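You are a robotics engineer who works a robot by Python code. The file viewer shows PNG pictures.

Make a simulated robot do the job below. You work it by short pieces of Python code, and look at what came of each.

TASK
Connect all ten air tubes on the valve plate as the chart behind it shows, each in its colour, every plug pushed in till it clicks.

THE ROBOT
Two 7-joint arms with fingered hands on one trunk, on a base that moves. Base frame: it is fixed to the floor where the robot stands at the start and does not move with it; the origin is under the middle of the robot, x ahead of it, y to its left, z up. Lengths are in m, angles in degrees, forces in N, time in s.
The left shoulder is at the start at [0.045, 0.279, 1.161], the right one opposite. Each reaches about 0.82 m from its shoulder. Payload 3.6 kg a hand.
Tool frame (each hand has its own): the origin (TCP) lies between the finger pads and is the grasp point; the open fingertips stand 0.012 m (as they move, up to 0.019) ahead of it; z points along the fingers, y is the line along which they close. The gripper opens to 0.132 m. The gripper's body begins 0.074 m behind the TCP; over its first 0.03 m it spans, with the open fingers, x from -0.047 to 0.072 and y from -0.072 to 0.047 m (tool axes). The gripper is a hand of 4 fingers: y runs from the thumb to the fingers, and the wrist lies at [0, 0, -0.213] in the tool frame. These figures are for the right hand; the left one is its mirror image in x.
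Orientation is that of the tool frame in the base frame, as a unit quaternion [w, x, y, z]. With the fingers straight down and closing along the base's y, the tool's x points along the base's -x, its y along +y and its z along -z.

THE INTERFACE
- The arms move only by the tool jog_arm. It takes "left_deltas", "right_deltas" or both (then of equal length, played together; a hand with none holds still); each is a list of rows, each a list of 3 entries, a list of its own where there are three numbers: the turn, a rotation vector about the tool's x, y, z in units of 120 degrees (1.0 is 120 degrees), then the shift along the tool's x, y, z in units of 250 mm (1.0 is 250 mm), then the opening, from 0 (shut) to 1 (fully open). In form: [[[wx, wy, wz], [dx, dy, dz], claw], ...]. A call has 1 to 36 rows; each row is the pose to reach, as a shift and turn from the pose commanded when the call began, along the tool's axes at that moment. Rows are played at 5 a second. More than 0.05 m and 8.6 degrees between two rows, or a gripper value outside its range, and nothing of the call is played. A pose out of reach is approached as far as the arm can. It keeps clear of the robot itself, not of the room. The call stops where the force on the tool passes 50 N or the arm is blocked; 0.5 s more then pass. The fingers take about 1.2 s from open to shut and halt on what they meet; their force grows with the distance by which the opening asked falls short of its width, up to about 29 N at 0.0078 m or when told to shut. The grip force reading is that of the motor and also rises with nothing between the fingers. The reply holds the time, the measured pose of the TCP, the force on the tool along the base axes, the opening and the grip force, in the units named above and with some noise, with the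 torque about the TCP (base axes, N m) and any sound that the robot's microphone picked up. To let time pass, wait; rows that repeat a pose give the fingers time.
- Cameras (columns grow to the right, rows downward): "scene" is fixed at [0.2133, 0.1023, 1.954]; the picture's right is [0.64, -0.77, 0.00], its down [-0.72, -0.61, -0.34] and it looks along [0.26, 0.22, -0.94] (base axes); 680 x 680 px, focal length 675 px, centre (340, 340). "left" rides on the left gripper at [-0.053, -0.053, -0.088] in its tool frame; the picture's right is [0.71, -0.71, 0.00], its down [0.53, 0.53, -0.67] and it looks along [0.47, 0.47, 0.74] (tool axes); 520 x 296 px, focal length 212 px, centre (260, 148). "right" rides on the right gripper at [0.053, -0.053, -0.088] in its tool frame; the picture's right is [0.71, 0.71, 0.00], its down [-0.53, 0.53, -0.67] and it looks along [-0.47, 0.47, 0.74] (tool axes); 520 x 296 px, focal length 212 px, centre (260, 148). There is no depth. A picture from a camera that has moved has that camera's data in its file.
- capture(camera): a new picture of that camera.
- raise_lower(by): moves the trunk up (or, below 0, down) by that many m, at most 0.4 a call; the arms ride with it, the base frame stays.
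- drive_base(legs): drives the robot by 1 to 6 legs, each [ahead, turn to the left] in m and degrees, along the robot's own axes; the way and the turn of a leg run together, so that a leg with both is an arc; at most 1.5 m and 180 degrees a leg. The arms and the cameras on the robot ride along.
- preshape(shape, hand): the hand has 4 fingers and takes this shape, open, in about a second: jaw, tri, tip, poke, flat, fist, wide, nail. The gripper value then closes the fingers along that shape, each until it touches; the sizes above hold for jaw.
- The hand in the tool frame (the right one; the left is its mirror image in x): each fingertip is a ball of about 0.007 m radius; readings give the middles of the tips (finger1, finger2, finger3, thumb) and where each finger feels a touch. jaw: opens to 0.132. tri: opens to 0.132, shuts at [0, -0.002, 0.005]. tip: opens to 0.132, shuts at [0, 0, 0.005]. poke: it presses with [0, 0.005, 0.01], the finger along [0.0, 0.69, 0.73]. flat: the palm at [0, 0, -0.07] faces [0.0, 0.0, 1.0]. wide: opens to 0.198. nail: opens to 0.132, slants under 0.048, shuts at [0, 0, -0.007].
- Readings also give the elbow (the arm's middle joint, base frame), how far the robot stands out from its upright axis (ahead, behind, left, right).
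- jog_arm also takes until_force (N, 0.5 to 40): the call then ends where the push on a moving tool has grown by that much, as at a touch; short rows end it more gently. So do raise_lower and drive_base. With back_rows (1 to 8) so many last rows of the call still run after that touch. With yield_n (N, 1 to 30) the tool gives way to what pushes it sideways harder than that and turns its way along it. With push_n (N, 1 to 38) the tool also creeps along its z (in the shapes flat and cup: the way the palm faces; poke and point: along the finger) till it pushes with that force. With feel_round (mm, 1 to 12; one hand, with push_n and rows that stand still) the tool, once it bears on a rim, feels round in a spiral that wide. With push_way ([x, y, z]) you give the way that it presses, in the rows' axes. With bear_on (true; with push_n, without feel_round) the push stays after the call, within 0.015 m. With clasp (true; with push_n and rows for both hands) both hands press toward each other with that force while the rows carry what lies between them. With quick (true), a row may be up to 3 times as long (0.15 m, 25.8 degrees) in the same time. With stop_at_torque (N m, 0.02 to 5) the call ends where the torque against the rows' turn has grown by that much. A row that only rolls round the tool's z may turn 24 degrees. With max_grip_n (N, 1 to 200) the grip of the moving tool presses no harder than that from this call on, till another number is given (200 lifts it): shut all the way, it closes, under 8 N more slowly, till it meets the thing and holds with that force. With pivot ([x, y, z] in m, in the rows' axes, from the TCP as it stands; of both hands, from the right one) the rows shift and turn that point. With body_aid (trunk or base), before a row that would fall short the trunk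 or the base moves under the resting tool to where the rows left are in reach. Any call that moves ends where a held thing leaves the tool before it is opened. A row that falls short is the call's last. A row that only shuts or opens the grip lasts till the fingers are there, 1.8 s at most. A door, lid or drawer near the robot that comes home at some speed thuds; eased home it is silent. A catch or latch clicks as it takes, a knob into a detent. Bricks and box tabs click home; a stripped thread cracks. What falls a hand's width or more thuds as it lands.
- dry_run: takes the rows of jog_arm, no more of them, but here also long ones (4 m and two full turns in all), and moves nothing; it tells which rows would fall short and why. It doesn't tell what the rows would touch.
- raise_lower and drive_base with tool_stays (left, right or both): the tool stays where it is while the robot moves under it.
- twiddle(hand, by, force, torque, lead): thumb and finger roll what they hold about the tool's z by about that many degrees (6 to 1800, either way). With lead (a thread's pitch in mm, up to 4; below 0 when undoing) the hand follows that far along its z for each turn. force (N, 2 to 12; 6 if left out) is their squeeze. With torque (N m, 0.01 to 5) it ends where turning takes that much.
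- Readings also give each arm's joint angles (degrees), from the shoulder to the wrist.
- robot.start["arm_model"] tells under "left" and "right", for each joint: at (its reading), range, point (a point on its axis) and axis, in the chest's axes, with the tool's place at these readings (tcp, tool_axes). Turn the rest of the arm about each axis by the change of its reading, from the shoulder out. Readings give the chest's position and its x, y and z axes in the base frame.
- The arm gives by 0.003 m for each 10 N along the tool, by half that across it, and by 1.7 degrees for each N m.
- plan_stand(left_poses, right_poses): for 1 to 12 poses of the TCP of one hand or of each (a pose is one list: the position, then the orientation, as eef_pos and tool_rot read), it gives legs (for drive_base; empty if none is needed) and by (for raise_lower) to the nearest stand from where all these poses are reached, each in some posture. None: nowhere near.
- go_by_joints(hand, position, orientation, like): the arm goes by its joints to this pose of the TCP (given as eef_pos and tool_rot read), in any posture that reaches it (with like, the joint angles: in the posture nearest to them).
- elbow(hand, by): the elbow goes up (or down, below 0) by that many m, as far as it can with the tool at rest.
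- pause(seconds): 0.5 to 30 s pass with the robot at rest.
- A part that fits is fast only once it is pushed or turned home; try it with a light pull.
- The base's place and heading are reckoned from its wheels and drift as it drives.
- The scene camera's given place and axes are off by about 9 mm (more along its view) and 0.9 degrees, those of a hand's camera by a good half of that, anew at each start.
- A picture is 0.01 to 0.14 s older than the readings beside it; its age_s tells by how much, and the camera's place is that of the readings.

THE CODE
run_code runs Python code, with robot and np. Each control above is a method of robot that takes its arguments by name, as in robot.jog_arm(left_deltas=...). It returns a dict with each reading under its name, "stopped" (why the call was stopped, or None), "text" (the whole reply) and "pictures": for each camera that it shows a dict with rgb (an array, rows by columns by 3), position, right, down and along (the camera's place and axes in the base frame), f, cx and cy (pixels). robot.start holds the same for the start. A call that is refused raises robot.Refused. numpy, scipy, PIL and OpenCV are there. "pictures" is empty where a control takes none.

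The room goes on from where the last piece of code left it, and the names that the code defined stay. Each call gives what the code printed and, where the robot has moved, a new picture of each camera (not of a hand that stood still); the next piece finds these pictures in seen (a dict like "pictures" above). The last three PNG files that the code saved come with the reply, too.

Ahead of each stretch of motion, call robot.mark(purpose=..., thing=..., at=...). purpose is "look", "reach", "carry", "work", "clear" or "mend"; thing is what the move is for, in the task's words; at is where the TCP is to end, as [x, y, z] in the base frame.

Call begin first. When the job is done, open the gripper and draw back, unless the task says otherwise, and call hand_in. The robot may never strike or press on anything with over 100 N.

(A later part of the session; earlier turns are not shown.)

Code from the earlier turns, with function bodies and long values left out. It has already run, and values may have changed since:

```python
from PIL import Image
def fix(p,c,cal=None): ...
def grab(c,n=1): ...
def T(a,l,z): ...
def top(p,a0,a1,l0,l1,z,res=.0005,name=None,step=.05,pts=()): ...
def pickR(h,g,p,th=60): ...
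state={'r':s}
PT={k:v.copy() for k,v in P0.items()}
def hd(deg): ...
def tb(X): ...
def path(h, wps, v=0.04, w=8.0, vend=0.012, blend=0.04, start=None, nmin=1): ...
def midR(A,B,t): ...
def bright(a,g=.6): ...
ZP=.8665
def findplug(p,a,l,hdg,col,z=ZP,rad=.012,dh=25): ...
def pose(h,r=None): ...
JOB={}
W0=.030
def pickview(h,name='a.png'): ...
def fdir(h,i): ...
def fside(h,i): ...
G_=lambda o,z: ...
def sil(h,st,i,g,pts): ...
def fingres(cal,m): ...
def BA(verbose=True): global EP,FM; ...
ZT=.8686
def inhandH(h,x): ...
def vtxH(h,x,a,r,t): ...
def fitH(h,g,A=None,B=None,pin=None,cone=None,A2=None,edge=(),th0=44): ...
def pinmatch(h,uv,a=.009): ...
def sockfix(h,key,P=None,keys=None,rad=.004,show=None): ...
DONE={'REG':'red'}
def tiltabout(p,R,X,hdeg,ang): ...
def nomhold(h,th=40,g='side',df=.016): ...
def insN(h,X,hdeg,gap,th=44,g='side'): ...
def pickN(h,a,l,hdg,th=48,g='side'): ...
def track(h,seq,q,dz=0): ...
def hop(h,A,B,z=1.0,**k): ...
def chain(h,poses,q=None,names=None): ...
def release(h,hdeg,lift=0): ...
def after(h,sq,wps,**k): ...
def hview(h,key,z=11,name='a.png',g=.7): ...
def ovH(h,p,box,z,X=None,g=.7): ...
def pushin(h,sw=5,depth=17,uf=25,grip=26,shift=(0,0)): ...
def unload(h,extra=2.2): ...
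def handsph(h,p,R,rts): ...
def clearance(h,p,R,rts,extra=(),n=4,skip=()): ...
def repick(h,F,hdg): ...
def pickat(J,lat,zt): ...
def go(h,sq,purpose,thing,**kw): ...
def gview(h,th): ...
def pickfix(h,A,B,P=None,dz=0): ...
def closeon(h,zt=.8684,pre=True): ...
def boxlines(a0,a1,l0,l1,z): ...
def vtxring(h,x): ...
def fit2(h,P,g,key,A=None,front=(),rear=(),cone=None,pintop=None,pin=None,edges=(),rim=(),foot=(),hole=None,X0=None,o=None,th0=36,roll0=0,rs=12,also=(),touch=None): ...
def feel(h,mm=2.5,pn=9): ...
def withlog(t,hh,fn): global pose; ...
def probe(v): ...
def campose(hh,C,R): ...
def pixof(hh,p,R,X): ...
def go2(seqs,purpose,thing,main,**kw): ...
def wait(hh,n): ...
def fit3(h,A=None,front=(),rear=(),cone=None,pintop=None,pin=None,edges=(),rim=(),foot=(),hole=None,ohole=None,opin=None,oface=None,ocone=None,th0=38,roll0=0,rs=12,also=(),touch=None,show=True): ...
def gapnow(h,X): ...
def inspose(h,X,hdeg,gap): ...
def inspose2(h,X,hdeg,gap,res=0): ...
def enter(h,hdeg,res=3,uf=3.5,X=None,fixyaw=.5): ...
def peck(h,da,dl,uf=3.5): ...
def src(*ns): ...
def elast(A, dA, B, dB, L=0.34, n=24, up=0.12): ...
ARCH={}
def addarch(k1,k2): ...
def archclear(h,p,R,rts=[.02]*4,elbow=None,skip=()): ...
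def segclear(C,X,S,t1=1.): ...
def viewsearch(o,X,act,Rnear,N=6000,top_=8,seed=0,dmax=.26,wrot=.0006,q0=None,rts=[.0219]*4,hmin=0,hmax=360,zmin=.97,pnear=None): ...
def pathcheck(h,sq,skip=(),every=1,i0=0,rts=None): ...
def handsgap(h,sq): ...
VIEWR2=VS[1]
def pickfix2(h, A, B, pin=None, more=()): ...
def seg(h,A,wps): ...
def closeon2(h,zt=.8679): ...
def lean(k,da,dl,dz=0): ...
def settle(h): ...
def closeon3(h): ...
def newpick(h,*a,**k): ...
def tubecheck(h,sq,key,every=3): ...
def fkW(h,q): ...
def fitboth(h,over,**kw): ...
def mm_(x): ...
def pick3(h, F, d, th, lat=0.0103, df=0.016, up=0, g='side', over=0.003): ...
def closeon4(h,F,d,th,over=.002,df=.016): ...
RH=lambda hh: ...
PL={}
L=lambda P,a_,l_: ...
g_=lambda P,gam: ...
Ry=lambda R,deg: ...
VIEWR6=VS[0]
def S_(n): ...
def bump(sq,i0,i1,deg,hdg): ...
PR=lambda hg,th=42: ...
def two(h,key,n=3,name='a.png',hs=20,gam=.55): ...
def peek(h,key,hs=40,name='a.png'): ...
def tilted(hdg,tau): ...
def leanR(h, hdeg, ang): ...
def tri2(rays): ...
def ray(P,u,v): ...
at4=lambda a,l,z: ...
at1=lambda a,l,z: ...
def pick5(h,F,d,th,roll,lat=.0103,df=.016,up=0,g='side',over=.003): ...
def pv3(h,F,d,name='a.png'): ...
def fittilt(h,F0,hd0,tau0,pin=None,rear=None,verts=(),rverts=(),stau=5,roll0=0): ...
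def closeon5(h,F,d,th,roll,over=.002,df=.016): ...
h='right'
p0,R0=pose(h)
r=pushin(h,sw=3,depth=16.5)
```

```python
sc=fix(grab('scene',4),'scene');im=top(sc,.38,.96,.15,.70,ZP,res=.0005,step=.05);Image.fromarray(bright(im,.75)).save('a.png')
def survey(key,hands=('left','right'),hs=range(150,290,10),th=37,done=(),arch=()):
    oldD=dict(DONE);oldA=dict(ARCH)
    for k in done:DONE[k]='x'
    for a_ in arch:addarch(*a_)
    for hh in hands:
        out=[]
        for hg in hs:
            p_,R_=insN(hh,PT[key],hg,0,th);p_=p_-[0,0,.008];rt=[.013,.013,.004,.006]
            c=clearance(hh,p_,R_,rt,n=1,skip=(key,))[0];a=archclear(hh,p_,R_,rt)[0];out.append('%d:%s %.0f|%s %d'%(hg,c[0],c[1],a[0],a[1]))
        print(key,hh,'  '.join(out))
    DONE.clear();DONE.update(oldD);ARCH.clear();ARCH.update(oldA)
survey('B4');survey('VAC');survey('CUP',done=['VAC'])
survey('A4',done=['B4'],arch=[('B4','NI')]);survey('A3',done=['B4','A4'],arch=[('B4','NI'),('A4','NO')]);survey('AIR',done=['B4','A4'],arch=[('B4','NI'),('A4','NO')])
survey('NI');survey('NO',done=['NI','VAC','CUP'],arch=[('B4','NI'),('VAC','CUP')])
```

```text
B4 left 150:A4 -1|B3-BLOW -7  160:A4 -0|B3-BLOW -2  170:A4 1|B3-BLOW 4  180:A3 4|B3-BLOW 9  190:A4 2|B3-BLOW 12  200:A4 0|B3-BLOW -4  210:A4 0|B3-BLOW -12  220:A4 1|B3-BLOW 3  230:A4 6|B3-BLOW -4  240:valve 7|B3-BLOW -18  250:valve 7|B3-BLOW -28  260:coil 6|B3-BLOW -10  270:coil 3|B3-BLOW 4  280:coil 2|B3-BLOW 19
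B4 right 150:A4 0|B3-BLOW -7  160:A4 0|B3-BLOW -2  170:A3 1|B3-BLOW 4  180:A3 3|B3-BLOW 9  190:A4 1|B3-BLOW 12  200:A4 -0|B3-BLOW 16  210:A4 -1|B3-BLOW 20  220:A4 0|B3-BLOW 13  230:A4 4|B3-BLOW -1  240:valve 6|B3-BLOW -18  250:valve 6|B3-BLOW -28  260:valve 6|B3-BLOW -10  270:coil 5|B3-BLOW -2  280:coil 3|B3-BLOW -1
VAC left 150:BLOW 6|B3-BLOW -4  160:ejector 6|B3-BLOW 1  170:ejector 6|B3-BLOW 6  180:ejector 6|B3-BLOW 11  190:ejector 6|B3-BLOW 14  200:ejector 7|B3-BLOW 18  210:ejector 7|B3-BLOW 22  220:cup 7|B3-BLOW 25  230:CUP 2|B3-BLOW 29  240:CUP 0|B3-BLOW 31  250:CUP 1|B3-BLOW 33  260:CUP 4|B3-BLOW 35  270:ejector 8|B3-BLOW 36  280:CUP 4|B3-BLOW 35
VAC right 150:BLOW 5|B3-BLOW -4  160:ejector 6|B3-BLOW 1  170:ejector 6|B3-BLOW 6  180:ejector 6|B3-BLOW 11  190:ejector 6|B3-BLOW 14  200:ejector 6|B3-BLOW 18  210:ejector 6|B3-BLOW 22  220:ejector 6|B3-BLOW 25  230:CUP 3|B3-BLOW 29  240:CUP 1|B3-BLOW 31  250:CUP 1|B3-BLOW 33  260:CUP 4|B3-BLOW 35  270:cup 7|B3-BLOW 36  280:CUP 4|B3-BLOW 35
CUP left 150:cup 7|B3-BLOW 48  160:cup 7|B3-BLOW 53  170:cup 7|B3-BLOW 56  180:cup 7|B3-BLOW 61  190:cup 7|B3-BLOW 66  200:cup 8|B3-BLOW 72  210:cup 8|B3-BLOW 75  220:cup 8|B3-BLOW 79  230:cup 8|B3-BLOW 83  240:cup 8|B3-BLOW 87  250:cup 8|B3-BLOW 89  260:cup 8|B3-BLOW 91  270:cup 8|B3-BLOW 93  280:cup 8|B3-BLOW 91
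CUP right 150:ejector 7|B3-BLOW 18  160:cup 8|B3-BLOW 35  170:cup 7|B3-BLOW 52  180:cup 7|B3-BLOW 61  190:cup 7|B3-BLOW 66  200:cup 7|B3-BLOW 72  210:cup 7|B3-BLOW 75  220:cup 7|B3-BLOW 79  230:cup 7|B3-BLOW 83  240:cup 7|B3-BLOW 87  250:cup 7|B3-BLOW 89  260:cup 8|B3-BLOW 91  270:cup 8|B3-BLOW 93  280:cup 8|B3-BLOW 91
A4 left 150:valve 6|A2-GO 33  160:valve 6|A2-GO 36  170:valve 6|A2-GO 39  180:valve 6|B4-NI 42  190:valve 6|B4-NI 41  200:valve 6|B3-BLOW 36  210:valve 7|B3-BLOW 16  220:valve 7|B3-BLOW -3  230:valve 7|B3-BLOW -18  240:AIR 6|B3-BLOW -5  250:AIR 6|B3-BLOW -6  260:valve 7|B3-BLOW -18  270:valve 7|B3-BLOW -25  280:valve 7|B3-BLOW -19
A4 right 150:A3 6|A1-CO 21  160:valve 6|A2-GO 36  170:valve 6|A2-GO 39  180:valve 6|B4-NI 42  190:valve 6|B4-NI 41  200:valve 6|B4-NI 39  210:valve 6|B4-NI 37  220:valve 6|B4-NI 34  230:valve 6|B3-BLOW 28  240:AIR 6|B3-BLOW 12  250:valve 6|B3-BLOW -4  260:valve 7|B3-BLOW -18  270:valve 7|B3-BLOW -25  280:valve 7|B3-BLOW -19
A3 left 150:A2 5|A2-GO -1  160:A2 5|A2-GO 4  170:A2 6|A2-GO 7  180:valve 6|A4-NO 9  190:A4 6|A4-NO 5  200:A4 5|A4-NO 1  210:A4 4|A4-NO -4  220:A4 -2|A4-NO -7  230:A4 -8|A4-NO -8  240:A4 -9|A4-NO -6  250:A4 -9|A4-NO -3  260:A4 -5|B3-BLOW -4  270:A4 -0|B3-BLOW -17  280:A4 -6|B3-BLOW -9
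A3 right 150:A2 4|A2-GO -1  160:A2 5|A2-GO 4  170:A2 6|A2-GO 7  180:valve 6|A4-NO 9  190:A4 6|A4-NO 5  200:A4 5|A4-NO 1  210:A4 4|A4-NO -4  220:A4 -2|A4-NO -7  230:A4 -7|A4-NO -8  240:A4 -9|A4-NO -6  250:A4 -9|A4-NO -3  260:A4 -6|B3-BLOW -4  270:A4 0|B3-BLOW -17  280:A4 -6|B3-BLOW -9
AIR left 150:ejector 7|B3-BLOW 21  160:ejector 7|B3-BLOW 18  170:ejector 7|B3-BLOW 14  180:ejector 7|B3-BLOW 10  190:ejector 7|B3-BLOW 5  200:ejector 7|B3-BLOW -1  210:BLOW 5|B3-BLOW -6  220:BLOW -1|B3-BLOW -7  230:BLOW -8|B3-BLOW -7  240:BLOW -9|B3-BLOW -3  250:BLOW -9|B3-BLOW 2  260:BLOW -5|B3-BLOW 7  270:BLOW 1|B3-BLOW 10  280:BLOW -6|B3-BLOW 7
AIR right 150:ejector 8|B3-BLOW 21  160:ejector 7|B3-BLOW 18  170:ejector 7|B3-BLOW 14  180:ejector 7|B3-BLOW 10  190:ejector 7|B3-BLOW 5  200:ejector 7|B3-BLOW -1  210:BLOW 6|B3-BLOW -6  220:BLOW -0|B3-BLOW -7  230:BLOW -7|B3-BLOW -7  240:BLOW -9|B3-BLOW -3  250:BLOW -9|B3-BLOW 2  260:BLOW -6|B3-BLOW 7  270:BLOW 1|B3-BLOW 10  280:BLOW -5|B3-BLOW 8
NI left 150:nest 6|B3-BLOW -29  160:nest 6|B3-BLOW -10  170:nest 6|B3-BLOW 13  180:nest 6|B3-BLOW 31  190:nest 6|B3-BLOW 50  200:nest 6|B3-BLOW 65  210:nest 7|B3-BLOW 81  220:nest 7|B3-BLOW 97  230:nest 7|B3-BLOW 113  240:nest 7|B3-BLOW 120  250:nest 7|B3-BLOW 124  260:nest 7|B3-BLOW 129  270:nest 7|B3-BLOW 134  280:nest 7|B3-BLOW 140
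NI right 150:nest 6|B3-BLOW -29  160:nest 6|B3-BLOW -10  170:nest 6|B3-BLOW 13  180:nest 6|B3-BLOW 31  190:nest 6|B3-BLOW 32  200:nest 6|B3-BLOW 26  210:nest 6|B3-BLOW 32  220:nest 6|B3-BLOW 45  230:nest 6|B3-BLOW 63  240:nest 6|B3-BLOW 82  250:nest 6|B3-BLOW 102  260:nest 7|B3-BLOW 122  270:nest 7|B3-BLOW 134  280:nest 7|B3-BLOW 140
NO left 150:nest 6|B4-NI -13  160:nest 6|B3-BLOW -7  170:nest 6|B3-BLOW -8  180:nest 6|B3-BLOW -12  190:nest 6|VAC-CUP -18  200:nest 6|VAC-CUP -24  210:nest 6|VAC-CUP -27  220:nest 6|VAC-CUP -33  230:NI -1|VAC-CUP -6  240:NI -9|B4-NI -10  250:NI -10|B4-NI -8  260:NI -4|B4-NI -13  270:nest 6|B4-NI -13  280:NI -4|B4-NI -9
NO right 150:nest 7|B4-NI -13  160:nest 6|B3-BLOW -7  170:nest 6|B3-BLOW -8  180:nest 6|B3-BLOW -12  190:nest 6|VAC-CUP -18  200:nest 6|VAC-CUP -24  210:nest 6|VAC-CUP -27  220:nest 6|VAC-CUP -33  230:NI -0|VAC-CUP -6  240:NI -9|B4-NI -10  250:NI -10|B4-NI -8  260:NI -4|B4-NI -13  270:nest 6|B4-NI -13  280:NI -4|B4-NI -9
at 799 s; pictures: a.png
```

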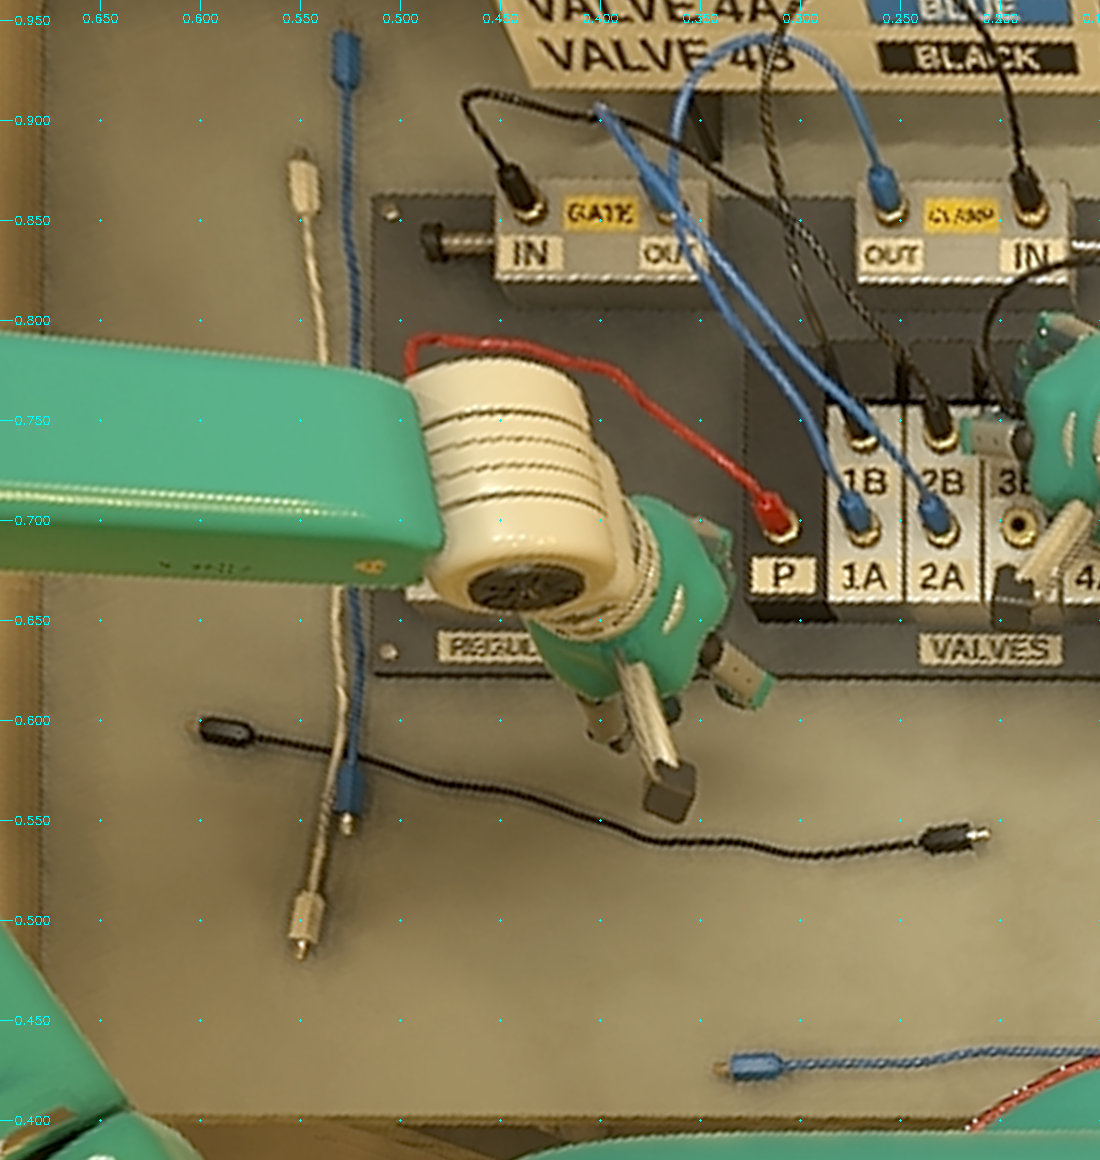

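```python
survey('NO',hands=('right','left'),hs=range(180,320,10),done=['NI'],arch=[('B4','NI')])
survey('NO',hands=('right',),hs=range(180,320,10))
survey('NI',hands=('right',),hs=range(200,320,10),done=['NO'],arch=[('A4','NO')])
survey('B4',hands=('right','left'),hs=list(range(170,240,5)),th=40)
def reach(hh,key,hs,th=37,q0=None):
    out=[]
    for hg in hs:
        p_,R_=insN(hh,PT[key],hg,0,th);sq=path(hh,[(p_+[0,0,.06],R_,0),(p_-[0,0,.008],R_,0)]);Q,E,EL,M=track(hh,sq,np.array(state['r'][hh+'_joint angles']));out.append('%d: err %.3f m %d q %s'%(hg,E[-1],M[-1].min(),Q[-1].round().astype(int)))
    print(key,hh,*out,sep='\n  ')
reach('right','NO',[210,220,230,250,270,290]);reach('right','NI',[230,250,270]);reach('right','B4',[180,190,200,220]);reach('right','A4',[190,205,220])
```

```text
NO right 180:nest 6|B3-BLOW -12  190:nest 6|B3-BLOW -3  200:nest 6|B3-BLOW 14  210:nest 6|B4-NI 11  220:nest 6|B4-NI 5  230:NI -0|B4-NI -3  240:NI -9|B4-NI -10  250:NI -10|B4-NI -8  260:NI -4|B4-NI -13  270:nest 6|B4-NI -13  280:NI -4|B4-NI -9  290:NI -10|B4-NI -10  300:chart -40|B4-NI -2  310:chart -53|B4-NI 5
NO left 180:nest 6|B3-BLOW -12  190:nest 6|B3-BLOW -3  200:nest 6|B3-BLOW 14  210:nest 6|B4-NI 11  220:nest 6|B4-NI 5  230:NI -1|B4-NI -3  240:NI -9|B4-NI -10  250:NI -10|B4-NI -8  260:NI -4|B4-NI -13  270:nest 6|B4-NI -13  280:NI -4|B4-NI -9  290:chart -70|B4-NI -10  300:chart -78|B4-NI -1  310:chart -83|B4-NI 5
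NO right 180:nest 6|B3-BLOW -12  190:nest 6|B3-BLOW -3  200:nest 6|B3-BLOW 14  210:nest 6|B3-BLOW 29  220:nest 6|B3-BLOW 18  230:NI 5|B3-BLOW 18  240:NI 2|B3-BLOW 30  250:NI 2|B3-BLOW 47  260:nest 6|B3-BLOW 67  270:nest 6|B3-BLOW 87  280:nest 6|B3-BLOW 107  290:chart -4|B3-BLOW 123  300:chart -40|B1-CI 125  310:chart -53|B1-CI 121
NI right 200:nest 6|B3-BLOW 26  210:nest 6|B3-BLOW 32  220:nest 6|B3-BLOW 45  230:nest 6|A4-NO 55  240:nest 6|A4-NO 58  250:nest 6|A4-NO 60  260:nest 7|A4-NO 62  270:nest 7|A4-NO 64  280:nest 7|A4-NO 62  290:nest 7|A4-NO 60  300:nest 7|A4-NO 58  310:nest 7|A4-NO 55
B4 right 170:A3 3|B3-BLOW 2  175:A3 4|B3-BLOW 5  180:A3 5|B3-BLOW 8  185:A4 5|B3-BLOW 10  190:A4 2|B3-BLOW 12  195:A4 1|B3-BLOW 13  200:A4 1|B3-BLOW 15  205:A4 1|B3-BLOW 17  210:A4 1|B3-BLOW 19  215:A4 1|B3-BLOW 21  220:A4 2|B3-BLOW 13  225:A4 3|B3-BLOW 6  230:A4 6|B3-BLOW -1  235:valve 8|B3-BLOW -10
B4 left 170:A4 3|B3-BLOW 2  175:A3 4|B3-BLOW 5  180:A3 6|B3-BLOW 8  185:A4 5|B3-BLOW 10  190:A4 3|B3-BLOW 12  195:A4 2|B3-BLOW 4  200:A4 2|B3-BLOW -5  205:A4 2|B3-BLOW -11  210:A4 2|B3-BLOW -9  215:A4 2|B3-BLOW -2  220:A4 3|B3-BLOW 5  225:A4 4|B3-BLOW 0  230:A4 7|B3-BLOW -2  235:valve 8|B3-BLOW -10
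NO
  right
  210: err 0.000 m 3 q [  64   30  -85   75 -160   30  -65]
  220: err 0.000 m 18 q [  65   32  -87   72 -145   18  -84]
  230: err 0.000 m 29 q [  67   32  -90   66  -89    9 -143]
  250: err 0.112 m 0 q [  53   16  -35   41  -89   53 -172]
  270: err 0.230 m 0 q [  69    7  -32    5  -79   73 -172]
  290: err 0.263 m 2 q [  65   13  -42   19  -76   85 -169]
NI
  right
  230: err 0.000 m 3 q [  62   40  -83   68  -70   13 -169]
  250: err 0.128 m 0 q [  49   22  -28   43  -89   59 -172]
  270: err 0.246 m 0 q [  67   13  -29    4  -80   76 -172]
B4
  right
  180: err 0.000 m 7 q [  77    3 -102   77 -157   76  -20]
  190: err 0.000 m 0 q [  75   10 -100   83 -163   70  -26]
  200: err 0.006 m 0 q [  79   14 -106   87 -164   60  -25]
  220: err 0.015 m 0 q [  58   24  -81   89 -164   42  -69]
A4
  right
  190: err 0.000 m 0 q [  76    9 -103   91 -164   77  -21]
  205: err 0.016 m 0 q [  87   12 -117   97 -164   61  -12]
  220: err 0.038 m 0 q [  52   25  -79   99 -164   50  -69]
at 799 s; pictures: none, as the robot has not moved
```

```python
act=insN('left',PT['B4'],183,.008,37);qR=np.array(state['r']['right_joint angles'])
Rs=[VIEWR6[1],pose('right')[1],VIEWR2[1]]+[pickR('right','side',hd(a_),t_) for a_ in(120,180,240) for t_ in(-30,0)]
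c4=viewsearch('right',PT['B4'],act,Rs,N=12000,hmin=215,hmax=330,q0=qR,pnear=T(.66,-.04,.99),dmax=.27,seed=1,top_=12,wrot=.0004)
F_,t_,v_=findplug(sc,.542,.226,281,'black');PL['bk3R']=(F_,t_);Image.fromarray(v_).save('a.png')
```

```text
0 cost 0.161 az 324 el 51 d 0.178 rot 5 [38. 39.] tcp [0.758 0.035 0.957] z [ 0.03 -0.05 -1.  ] ('BLOW', 40.5, 'f3.1.0') ('B3-BLOW', 20, 'f3.2.0') [ 83  15 -86  50 -92  76 -27] [ 0.55 -0.15  1.24]
1 cost 0.199 az 312 el 45 d 0.231 rot 9 [56. 45.] tcp [0.753 0.005 0.994] z [-0.14 -0.03 -0.99] ('chart', 27.3, 'cam') ('B3-BLOW', 27, 'f3.2.0') [ 85  17 -84  44 -81  85 -17] [ 0.55 -0.16  1.26]
2 cost 0.206 az 321 el 45 d 0.190 rot 19 [148.  59.] tcp [0.755 0.055 0.954] z [-0.11  0.3  -0.95] ('chart', 32.9, 'cam') ('B3-BLOW', 26, 'f3.2.2') [ 80  18 -84  45 -71  69 -36] [ 0.55 -0.17  1.23]
3 cost 0.209 az 307 el 54 d 0.207 rot 37 [29. 69.] tcp [0.798 0.026 0.961] z [ 0.44  0.31 -0.84] ('nest', 42.0, 'f2.0.0') ('B3-BLOW', 43, 'palm') [  75   33  -86   77 -115   44  -23] [ 0.54 -0.26  1.23]
4 cost 0.213 az 301 el 37 d 0.256 rot 16 [46. 65.] tcp [ 0.733 -0.021  1.   ] z [-0.29  0.01 -0.96] ('chart', 44.8, 'palm') ('B3-BLOW', 35, 'f3.1.2') [ 84  20 -84  42 -74  92  -2] [ 0.56 -0.17  1.26]
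5 cost 0.214 az 305 el 47 d 0.224 rot 22 [55. 98.] tcp [0.777 0.008 0.96 ] z [ 0.31  0.19 -0.93] ('nest', 48.4, 'f2.0.0') ('B3-BLOW', 35, 'f3.2.0') [  77   32  -85   76 -105   56   -6] [ 0.54 -0.25  1.24]
6 cost 0.224 az 300 el 44 d 0.237 rot 38 [41. 56.] tcp [ 0.8   -0.003  0.957] z [ 0.38  0.44 -0.81] ('nest', 34.8, 'f2.0.0') ('B3-BLOW', 66, 'f3.2.0') [ 72  39 -85  76 -98  35 -36] [ 0.53 -0.29  1.23]
7 cost 0.225 az 294 el 41 d 0.256 rot 19 [ 28. 120.] tcp [ 0.742 -0.031  0.979] z [ 0.13 -0.04 -0.99] ('BLOW', 58.4, 'f3.1.0') ('B3-BLOW', 30, 'f3.2.0') [  80   33  -83   77 -100   75   18] [ 0.55 -0.25  1.26]
8 cost 0.256 az 286 el 39 d 0.259 rot 28 [64. 69.] tcp [ 0.743 -0.033  0.963] z [ 0.33  0.3  -0.89] ('BLOW', 49.4, 'f3.1.0') ('B3-BLOW', 41, 'f3.2.0') [  72   46  -84   92 -110   48    9] [ 0.52 -0.33  1.24]
9 cost 0.268 az 306 el 55 d 0.256 rot 13 [101.  51.] tcp [0.756 0.008 1.017] z [ 0.14  0.09 -0.99] ('chart', 52.6, 'cam') ('B3-BLOW', 29, 'f3.1.8') [ 85  32 -84  73 -91  70  -8] [ 0.55 -0.24  1.28]
10 cost 0.270 az 291 el 51 d 0.267 rot 17 [89. 26.] tcp [ 0.715 -0.01   1.023] z [ 0.04  0.08 -1.  ] ('chart', 78.9, 'cam') ('B3-BLOW', 26, 'f3.1.0') [ 85  37 -83  82 -87  74  10] [ 0.55 -0.26  1.29]
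11 cost 0.279 az 278 el 39 d 0.269 rot 16 [ 54. 115.] tcp [ 0.726 -0.042  0.964] z [ 0.43  0.15 -0.89] ('CUP', 42.9, 'f2.1.0') ('B3-BLOW', 35, 'f3.2.0') [  70   45  -82  101 -126   60   37] [ 0.52 -0.33  1.23]
71 candidates {'chart': 22, 'B3-BLOW': 2, 'ik': 2}
plug face [0.5419 0.2153 0.8665] heading 278.0 fit 0.81
at 799 s; pictures: a.png
```

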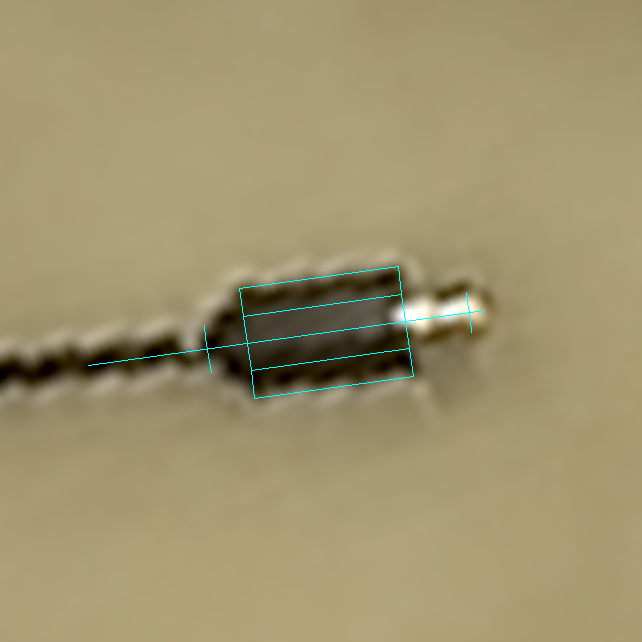

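```python
VIEWR7=c4[5];h='right';p0,R0=pose(h)
sqR=after(h,release(h,230),[(T(.635,.08,.99),midR(R0,VIEWR7[1],.15),.03),(T(.61,-.01,1.0),midR(R0,VIEWR7[1],.45),.03),(T(.67,-.075,1.0),midR(R0,VIEWR7[1],.8),.03),(T(.76,-.045,.985),VIEWR7[1],.03),(*VIEWR7,.03)],v=.04)
Q,E,EL,M=track(h,sqR,qR)
for i,(p,R,w) in enumerate(sqR): print(i,tb(p).round(3),Q[i].round(),M[i].min().round(),archclear(h,p,R,[.022]*4,T(*EL[i]))[0])
pathcheck(h,sqR,i0=4)
h='left';J=newpick(h,*PL['bk3R'],44);J['thing']='black tube plug for VALVE 4B';p0,R0=pose(h);qL=np.array(state['r']['left_joint angles'])
pk=pickat(J,.0155,ZT+.005);Rm=pickR(h,'side',hd(192),18)
sqL=path(h,[(T(.545,.30,.955),Rm,W0),(pk+T(-.003,.012,.035),J['R'],W0),(pk,J['R'],W0)],v=.04)
Q,E,EL,M=track(h,sqL,qL)
for i,(p,R,w) in enumerate(sqL): print(i,tb(p).round(3),Q[i].round(),M[i].min().round(),EL[i].round(3))
pathcheck(h,sqL)
```

```text
0 [0.719 0.176 0.925] [  73.   18.  -90.   78. -133.   35.  -91.] 31.0 ('B3-BLOW', 6, 'f2.0.0')
1 [0.717 0.173 0.929] [  74.   19.  -90.   79. -133.   35.  -91.] 31.0 ('B3-BLOW', 6, 'f2.0.0')
2 [0.712 0.166 0.937] [  74.   21.  -90.   83. -134.   36.  -89.] 30.0 ('B3-BLOW', 8, 'f2.0.0')
3 [0.703 0.156 0.952] [  75.   24.  -90.   89. -135.   38.  -86.] 29.0 ('B3-BLOW', 3, 'palm')
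4 [0.694 0.145 0.974] [  77.   28.  -90.   95. -134.   40.  -84.] 30.0 ('B3-BLOW', 0, 'palm')
5 [0.679 0.128 0.978] [  76.   31.  -90.  101. -138.   44.  -76.] 26.0 ('B3-BLOW', 8, 'f2.2.8')
6 [0.656 0.103 0.984] [  75.   36.  -89.  109. -142.   48.  -66.] 22.0 ('B3-BLOW', 8, 'f2.2.2')
7 [0.635 0.077 0.99 ] [  74.   40.  -89.  117. -144.   53.  -57.] 20.0 ('B3-BLOW', 14, 'f2.1.8')
8 [0.629 0.057 0.993] [  73.   43.  -89.  121. -144.   56.  -49.] 20.0 ('B3-BLOW', 18, 'f2.1.0')
9 [0.623 0.037 0.995] [  73.   46.  -88.  124. -144.   57.  -42.] 20.0 ('B3-BLOW', 31, 'f2.0.5')
10 [0.618 0.017 0.997] [  72.   49.  -88.  126. -143.   59.  -35.] 18.0 ('B3-BLOW', 45, 'f1.0.0')
11 [ 0.612 -0.002  0.999] [  72.   52.  -87.  129. -142.   60.  -29.] 15.0 ('B3-BLOW', 53, 'f1.0.5')
12 [ 0.617 -0.018  1.   ] [  72.   54.  -87.  129. -140.   60.  -24.] 15.0 ('B3-BLOW', 56, 'f1.0.8')
13 [ 0.628 -0.03   1.   ] [  72.   55.  -87.  127. -136.   59.  -20.] 17.0 ('B3-BLOW', 58, 'f1.0.8')
14 [ 0.64  -0.042  1.   ] [  73.   56.  -86.  124. -132.   59.  -16.] 20.0 ('B3-BLOW', 65, 'f4.0.0')
15 [ 0.651 -0.054  1.   ] [  73.   57.  -86.  122. -128.   58.  -13.] 22.0 ('B3-BLOW', 65, 'f4.1.0')
16 [ 0.662 -0.067  1.   ] [  74.   58.  -86.  119. -124.   57.  -10.] 25.0 ('B3-BLOW', 67, 'f4.1.0')
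17 [ 0.68  -0.071  0.998] [  75.   57.  -85.  114. -120.   56.   -7.] 30.0 ('B3-BLOW', 66, 'f4.1.0')
18 [ 0.709 -0.062  0.993] [  76.   53.  -85.  105. -114.   56.   -6.] 39.0 ('B3-BLOW', 61, 'f4.1.5')
19 [ 0.738 -0.052  0.989] [  77.   48.  -85.   96. -109.   56.   -5.] 48.0 ('B3-BLOW', 69, 'f3.1.0')
20 [ 0.76  -0.038  0.982] [  78.   43.  -85.   87. -105.   56.   -5.] 57.0 ('B3-BLOW', 57, 'f3.2.0')
21 [ 0.769 -0.017  0.972] [  78.   38.  -85.   82. -105.   56.   -5.] 59.0 ('B3-BLOW', 43, 'f3.2.0')
22 [ 0.774 -0.002  0.965] [  78.   35.  -85.   78. -105.   55.   -5.] 58.0 ('B3-BLOW', 36, 'f3.2.0')
23 [0.777 0.008 0.96 ] [  78.   32.  -85.   76. -105.   55.   -5.] 55.0 ('B3-BLOW', 35, 'f3.2.0')
right 24 rows; err 0.0000 margin 15 elbow l -0.38..-0.19 [(0, 'B3-BLOW', 'palm', 4), (46.5, 'A4', 'f4.0.0', 4), (48.4, 'nest', 'f2.0.0', 23), (49.0, 'BLOW', 'f3.1.0', 6), (51.4, 'chart', 'cam', 23), (52.4, 'B4', 'f3.0.0', 4)]
0 [0.597 0.33  0.957] [  93.   57. -114.  117.  -99.   52. -126.] 27.0 [0.5   0.543 1.346]
1 [0.593 0.328 0.957] [  93.   56. -114.  116.  -96.   53. -120.] 28.0 [0.504 0.539 1.346]
2 [0.588 0.325 0.957] [  93.   55. -113.  115.  -94.   55. -114.] 29.0 [0.507 0.534 1.345]
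3 [0.583 0.322 0.956] [  93.   54. -113.  114.  -91.   56. -108.] 30.0 [0.509 0.53  1.344]
4 [0.578 0.319 0.956] [  93.   53. -113.  113.  -88.   56. -102.] 31.0 [0.512 0.526 1.342]
5 [0.573 0.317 0.956] [  93.   52. -112.  112.  -85.   57.  -96.] 32.0 [0.513 0.524 1.341]
6 [0.569 0.314 0.956] [  92.   52. -112.  112.  -82.   58.  -91.] 32.0 [0.515 0.522 1.339]
7 [0.564 0.311 0.956] [  92.   52. -112.  111.  -80.   58.  -85.] 33.0 [0.515 0.521 1.338]
8 [0.559 0.308 0.956] [  92.   52. -112.  110.  -77.   58.  -79.] 34.0 [0.516 0.521 1.336]
9 [0.554 0.305 0.955] [  91.   52. -112.  110.  -75.   58.  -74.] 34.0 [0.516 0.522 1.334]
10 [0.55  0.303 0.955] [  91.   52. -112.  109.  -72.   57.  -68.] 35.0 [0.515 0.523 1.332]
11 [0.545 0.299 0.955] [  90.   52. -112.  109.  -70.   56.  -63.] 35.0 [0.514 0.526 1.33 ]
12 [0.544 0.294 0.952] [  89.   53. -111.  109.  -67.   54.  -59.] 35.0 [0.51  0.533 1.326]
13 [0.544 0.289 0.949] [  88.   55. -111.  109.  -65.   50.  -56.] 35.0 [0.506 0.54  1.322]
14 [0.543 0.284 0.947] [  87.   56. -111.  109.  -63.   47.  -52.] 35.0 [0.502 0.548 1.317]
15 [0.542 0.279 0.944] [  85.   57. -111.  110.  -61.   43.  -49.] 34.0 [0.497 0.555 1.313]
16 [0.542 0.273 0.941] [  84.   58. -111.  110.  -60.   39.  -45.] 34.0 [0.492 0.562 1.308]
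17 [0.541 0.268 0.938] [  82.   60. -111.  112.  -59.   34.  -40.] 32.0 [0.487 0.57  1.303]
18 [0.54  0.263 0.935] [  80.   61. -112.  113.  -59.   29.  -35.] 31.0 [0.482 0.576 1.298]
19 [0.54  0.257 0.933] [  79.   62. -112.  115.  -60.   24.  -29.] 29.0 [0.477 0.581 1.293]
20 [0.539 0.252 0.93 ] [  78.   62. -113.  116.  -63.   17.  -22.] 28.0 [0.474 0.585 1.289]
21 [0.538 0.247 0.927] [  78.   62. -116.  118.  -67.   10.  -11.] 26.0 [0.475 0.585 1.289]
22 [0.538 0.243 0.925] [  82.   59. -124.  119.  -69.    1.   -4.] 23.0 [0.485 0.572 1.3  ]
23 [0.538 0.237 0.916] [  84.   56. -128.  119.  -60.   -7.   -8.] 19.0 [0.496 0.558 1.299]
24 [0.539 0.231 0.899] [  81.   54. -127.  117.  -56.   -8.  -12.] 20.0 [0.5   0.552 1.282]
25 [0.54  0.227 0.888] [  79.   53. -126.  115.  -55.   -8.  -14.] 21.0 [0.501 0.55  1.27 ]
left 26 rows; err 0.0000 margin 18 elbow l 0.52..0.58 [(6.4, 'table', 'f1.0.0', 25), (38, 'REG-P', 'f2.2.0', 0), (46, 'A1-CO', 'cam', 18), (48.7, 'valve', 'cam', 25), (49.5, 'plate', 'f1.2.0', 25), (51.2, 'P', 'f2.1.0', 0)]
at 799 s; pictures: none, as the robot has not moved
```

```python
def release2(h,hdeg,prof=((0,3,.021),(3,6,.026),(12,11,.027),(28,19,.027),(52,30,.028))):
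    p0,R0=pose(h);return [(p0+hd(hdeg)*x/1000+[0,0,z/1000],R0,w) for x,z,w in prof]
h='right';p0,R0=pose(h)
sqR=after(h,release2(h,222),[(T(.62,.085,.97),midR(R0,VIEWR7[1],.15),.03),(T(.605,-.01,.995),midR(R0,VIEWR7[1],.5),.03),(T(.67,-.07,1.0),midR(R0,VIEWR7[1],.82),.03),(T(.755,-.045,.985),VIEWR7[1],.03),(*VIEWR7,.03)],v=.04)
pathcheck(h,sqR,i0=3)
r=go2({'left':sqL,'right':sqR},'reach',JOB['left']['thing'],'left',max_grip_n=7)
if r: pickview('left')
```

```text
right 24 rows; err 0.0000 margin 14 elbow l -0.37..-0.19 [(12, 'B3-BLOW', 'palm', 3), (14.7, 'A4', 'f4.0.0', 3), (18.8, 'B3', 'f2.0.0', 3), (19.2, 'B4', 'f3.0.0', 3), (32.7, 'valve', 'f4.0.0', 4), (34, 'A2-GO', 'f1.1.0', 3)]
left rows 26 err 0.0 margins [77. 75. 19. 25. 65. 57. 46.] elbow l 0.521 0.585
right rows 26 err 0.0 margins [93. 41. 57. 15. 16. 52. 81.] elbow l -0.372 -0.186
hands apart 0.087
t807.1 left tcp [0.5389 0.2255 0.8896] F [-0.5 -0.6  0.3] w 0.0303 g 0.1 q [  81   51 -128  115  -60  -10   -7] elb [0.5  0.54 1.28] left extent 0.617
   tips [[-21.6, 0.0, 5.0], [0.2, 21.6, 5.3], [22.7, 0.1, 5.1], [0.0, -21.4, 6.2]] z [875.4 875.3 897.  895.6] touch []
at 807 s; pictures: scene, right, left, a.png
```

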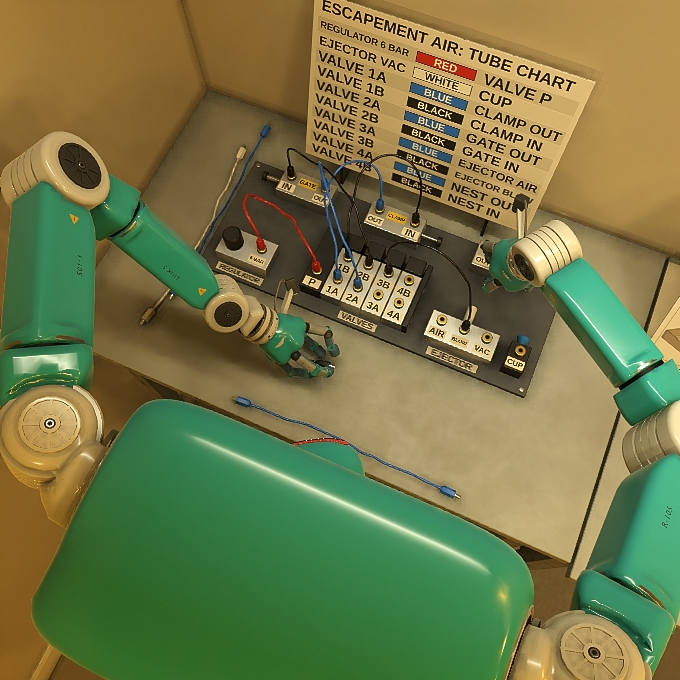

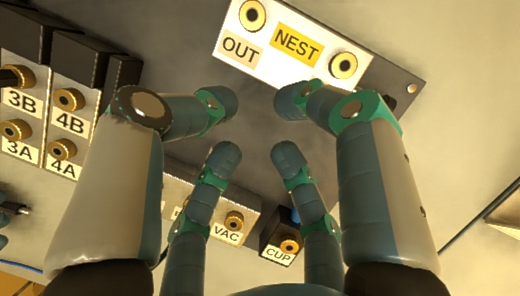

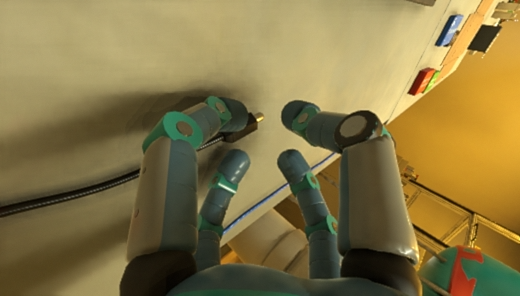

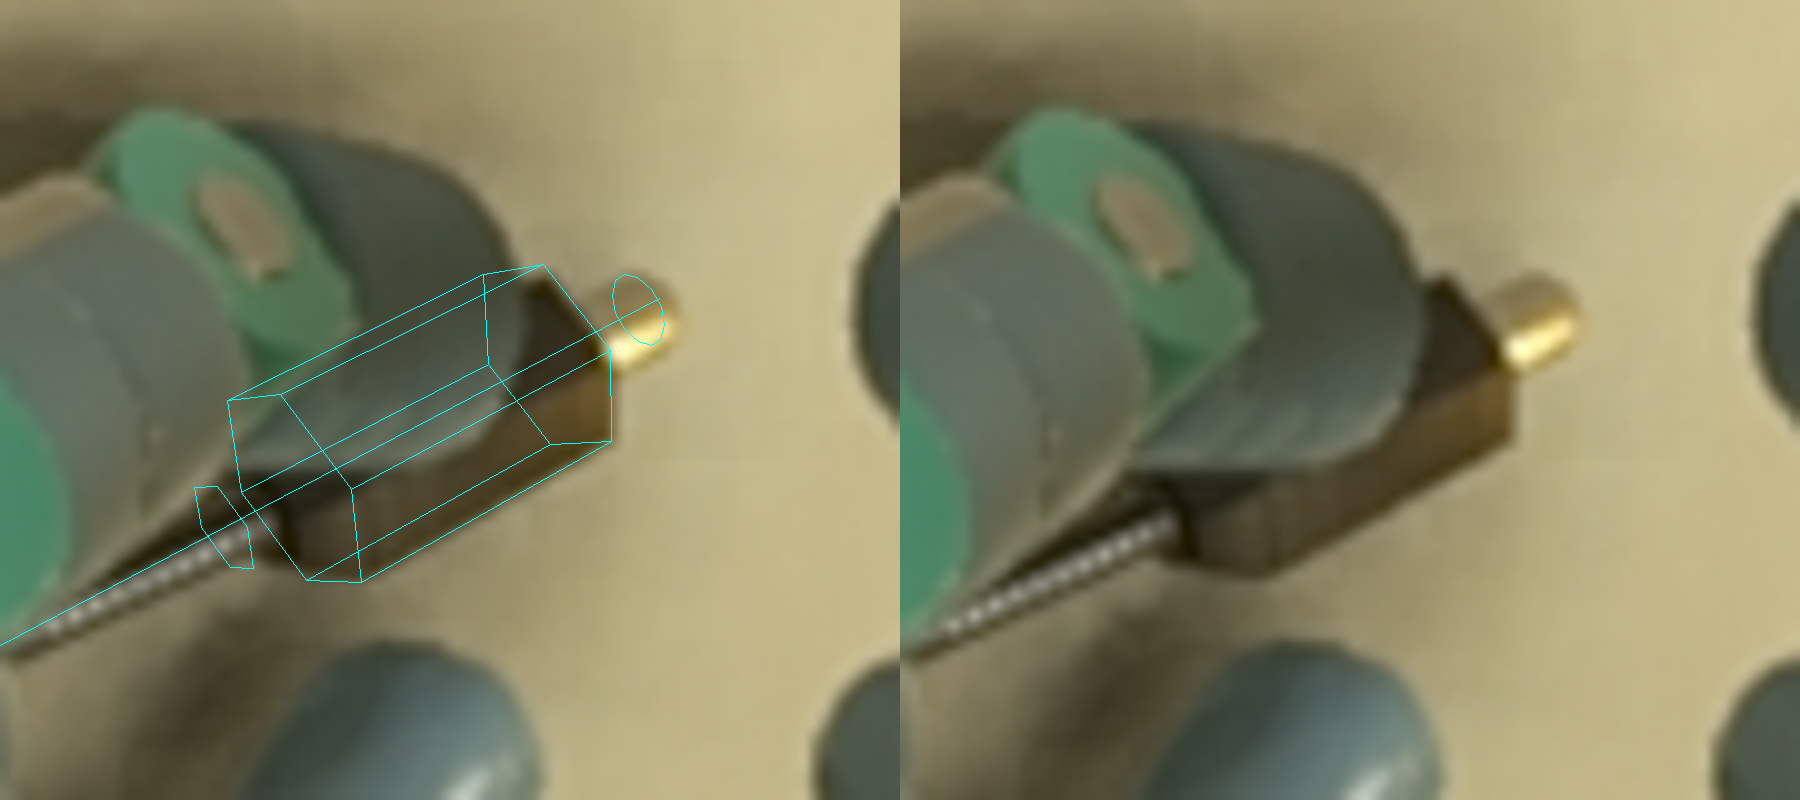

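```python
F,hg=pickfix('left',(366,580),(614,443));repick('left',F,hg);settle('left')
```

```text
axial 0.0 far 0.1 yaw -0.1 [ 0.2 -0.  -0.3  0.  -0. ]
  >> stopped in row 5 (left hand): the force on the tool changed by as much as was asked; the commanded pose now lies on the row's line, as far along as the tool got
t808.6 left tcp [0.5408 0.2272 0.882 ] F [ 0.2 -0.4 -0.9] w 0.0302 g 0.1 q [  79   51 -127  114  -61   -9   -7] elb [0.5  0.55 1.27] left extent 0.62
   tips [[-20.8, 0.0, 4.6], [0.2, 21.6, 5.3], [22.7, 0.1, 5.1], [0.0, -21.4, 6.2]] z [868.5 867.6 889.3 888. ] touch []
tip z at touch 0.8676
at 809 s; pictures: scene, left, a.png
```

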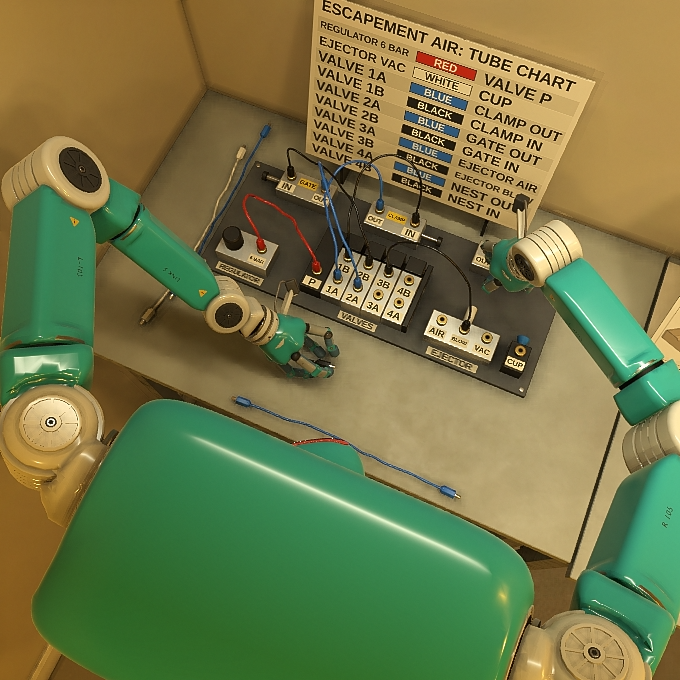

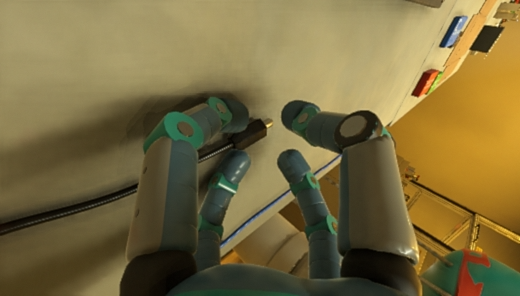

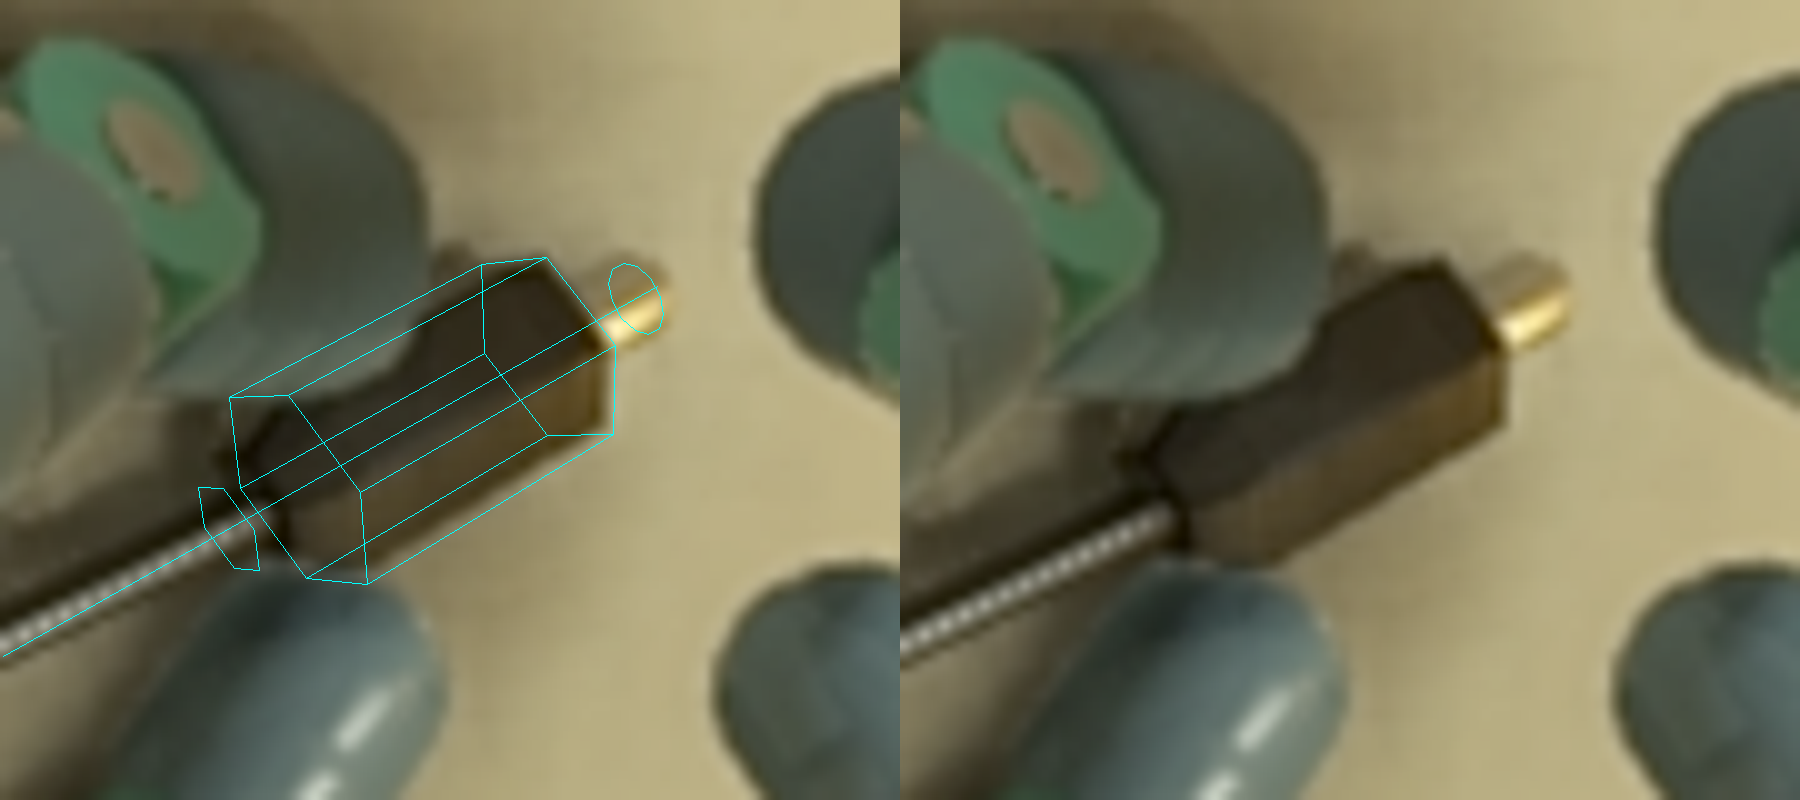

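```python
F,hg=pickfix('left',(364,574),(607,428));repick('left',F,hg);r=closeon3('left')
```

```text
axial -0.6 far -0.8 yaw 0.1 [ 0.1 -0.  -0.1 -0.   0. ]
t815.7 left tcp [0.5401 0.2282 0.8789] F [0.2 0.4 2.4] w 0.0168 g 6.3 q [  78   51 -127  113  -61   -9   -8] elb [0.5  0.54 1.27] left extent 0.621
   tips [[-11.9, -0.6, 4.0], [0.1, 14.8, 3.9], [5.9, 0.1, 0.9], [0.7, -9.0, 2.2]] z [870.5 868.8 881.1 882. ] touch [[-10, 4, 8], [-2, 13, 5], None, None]
at 817 s; pictures: scene, left, a.png
```

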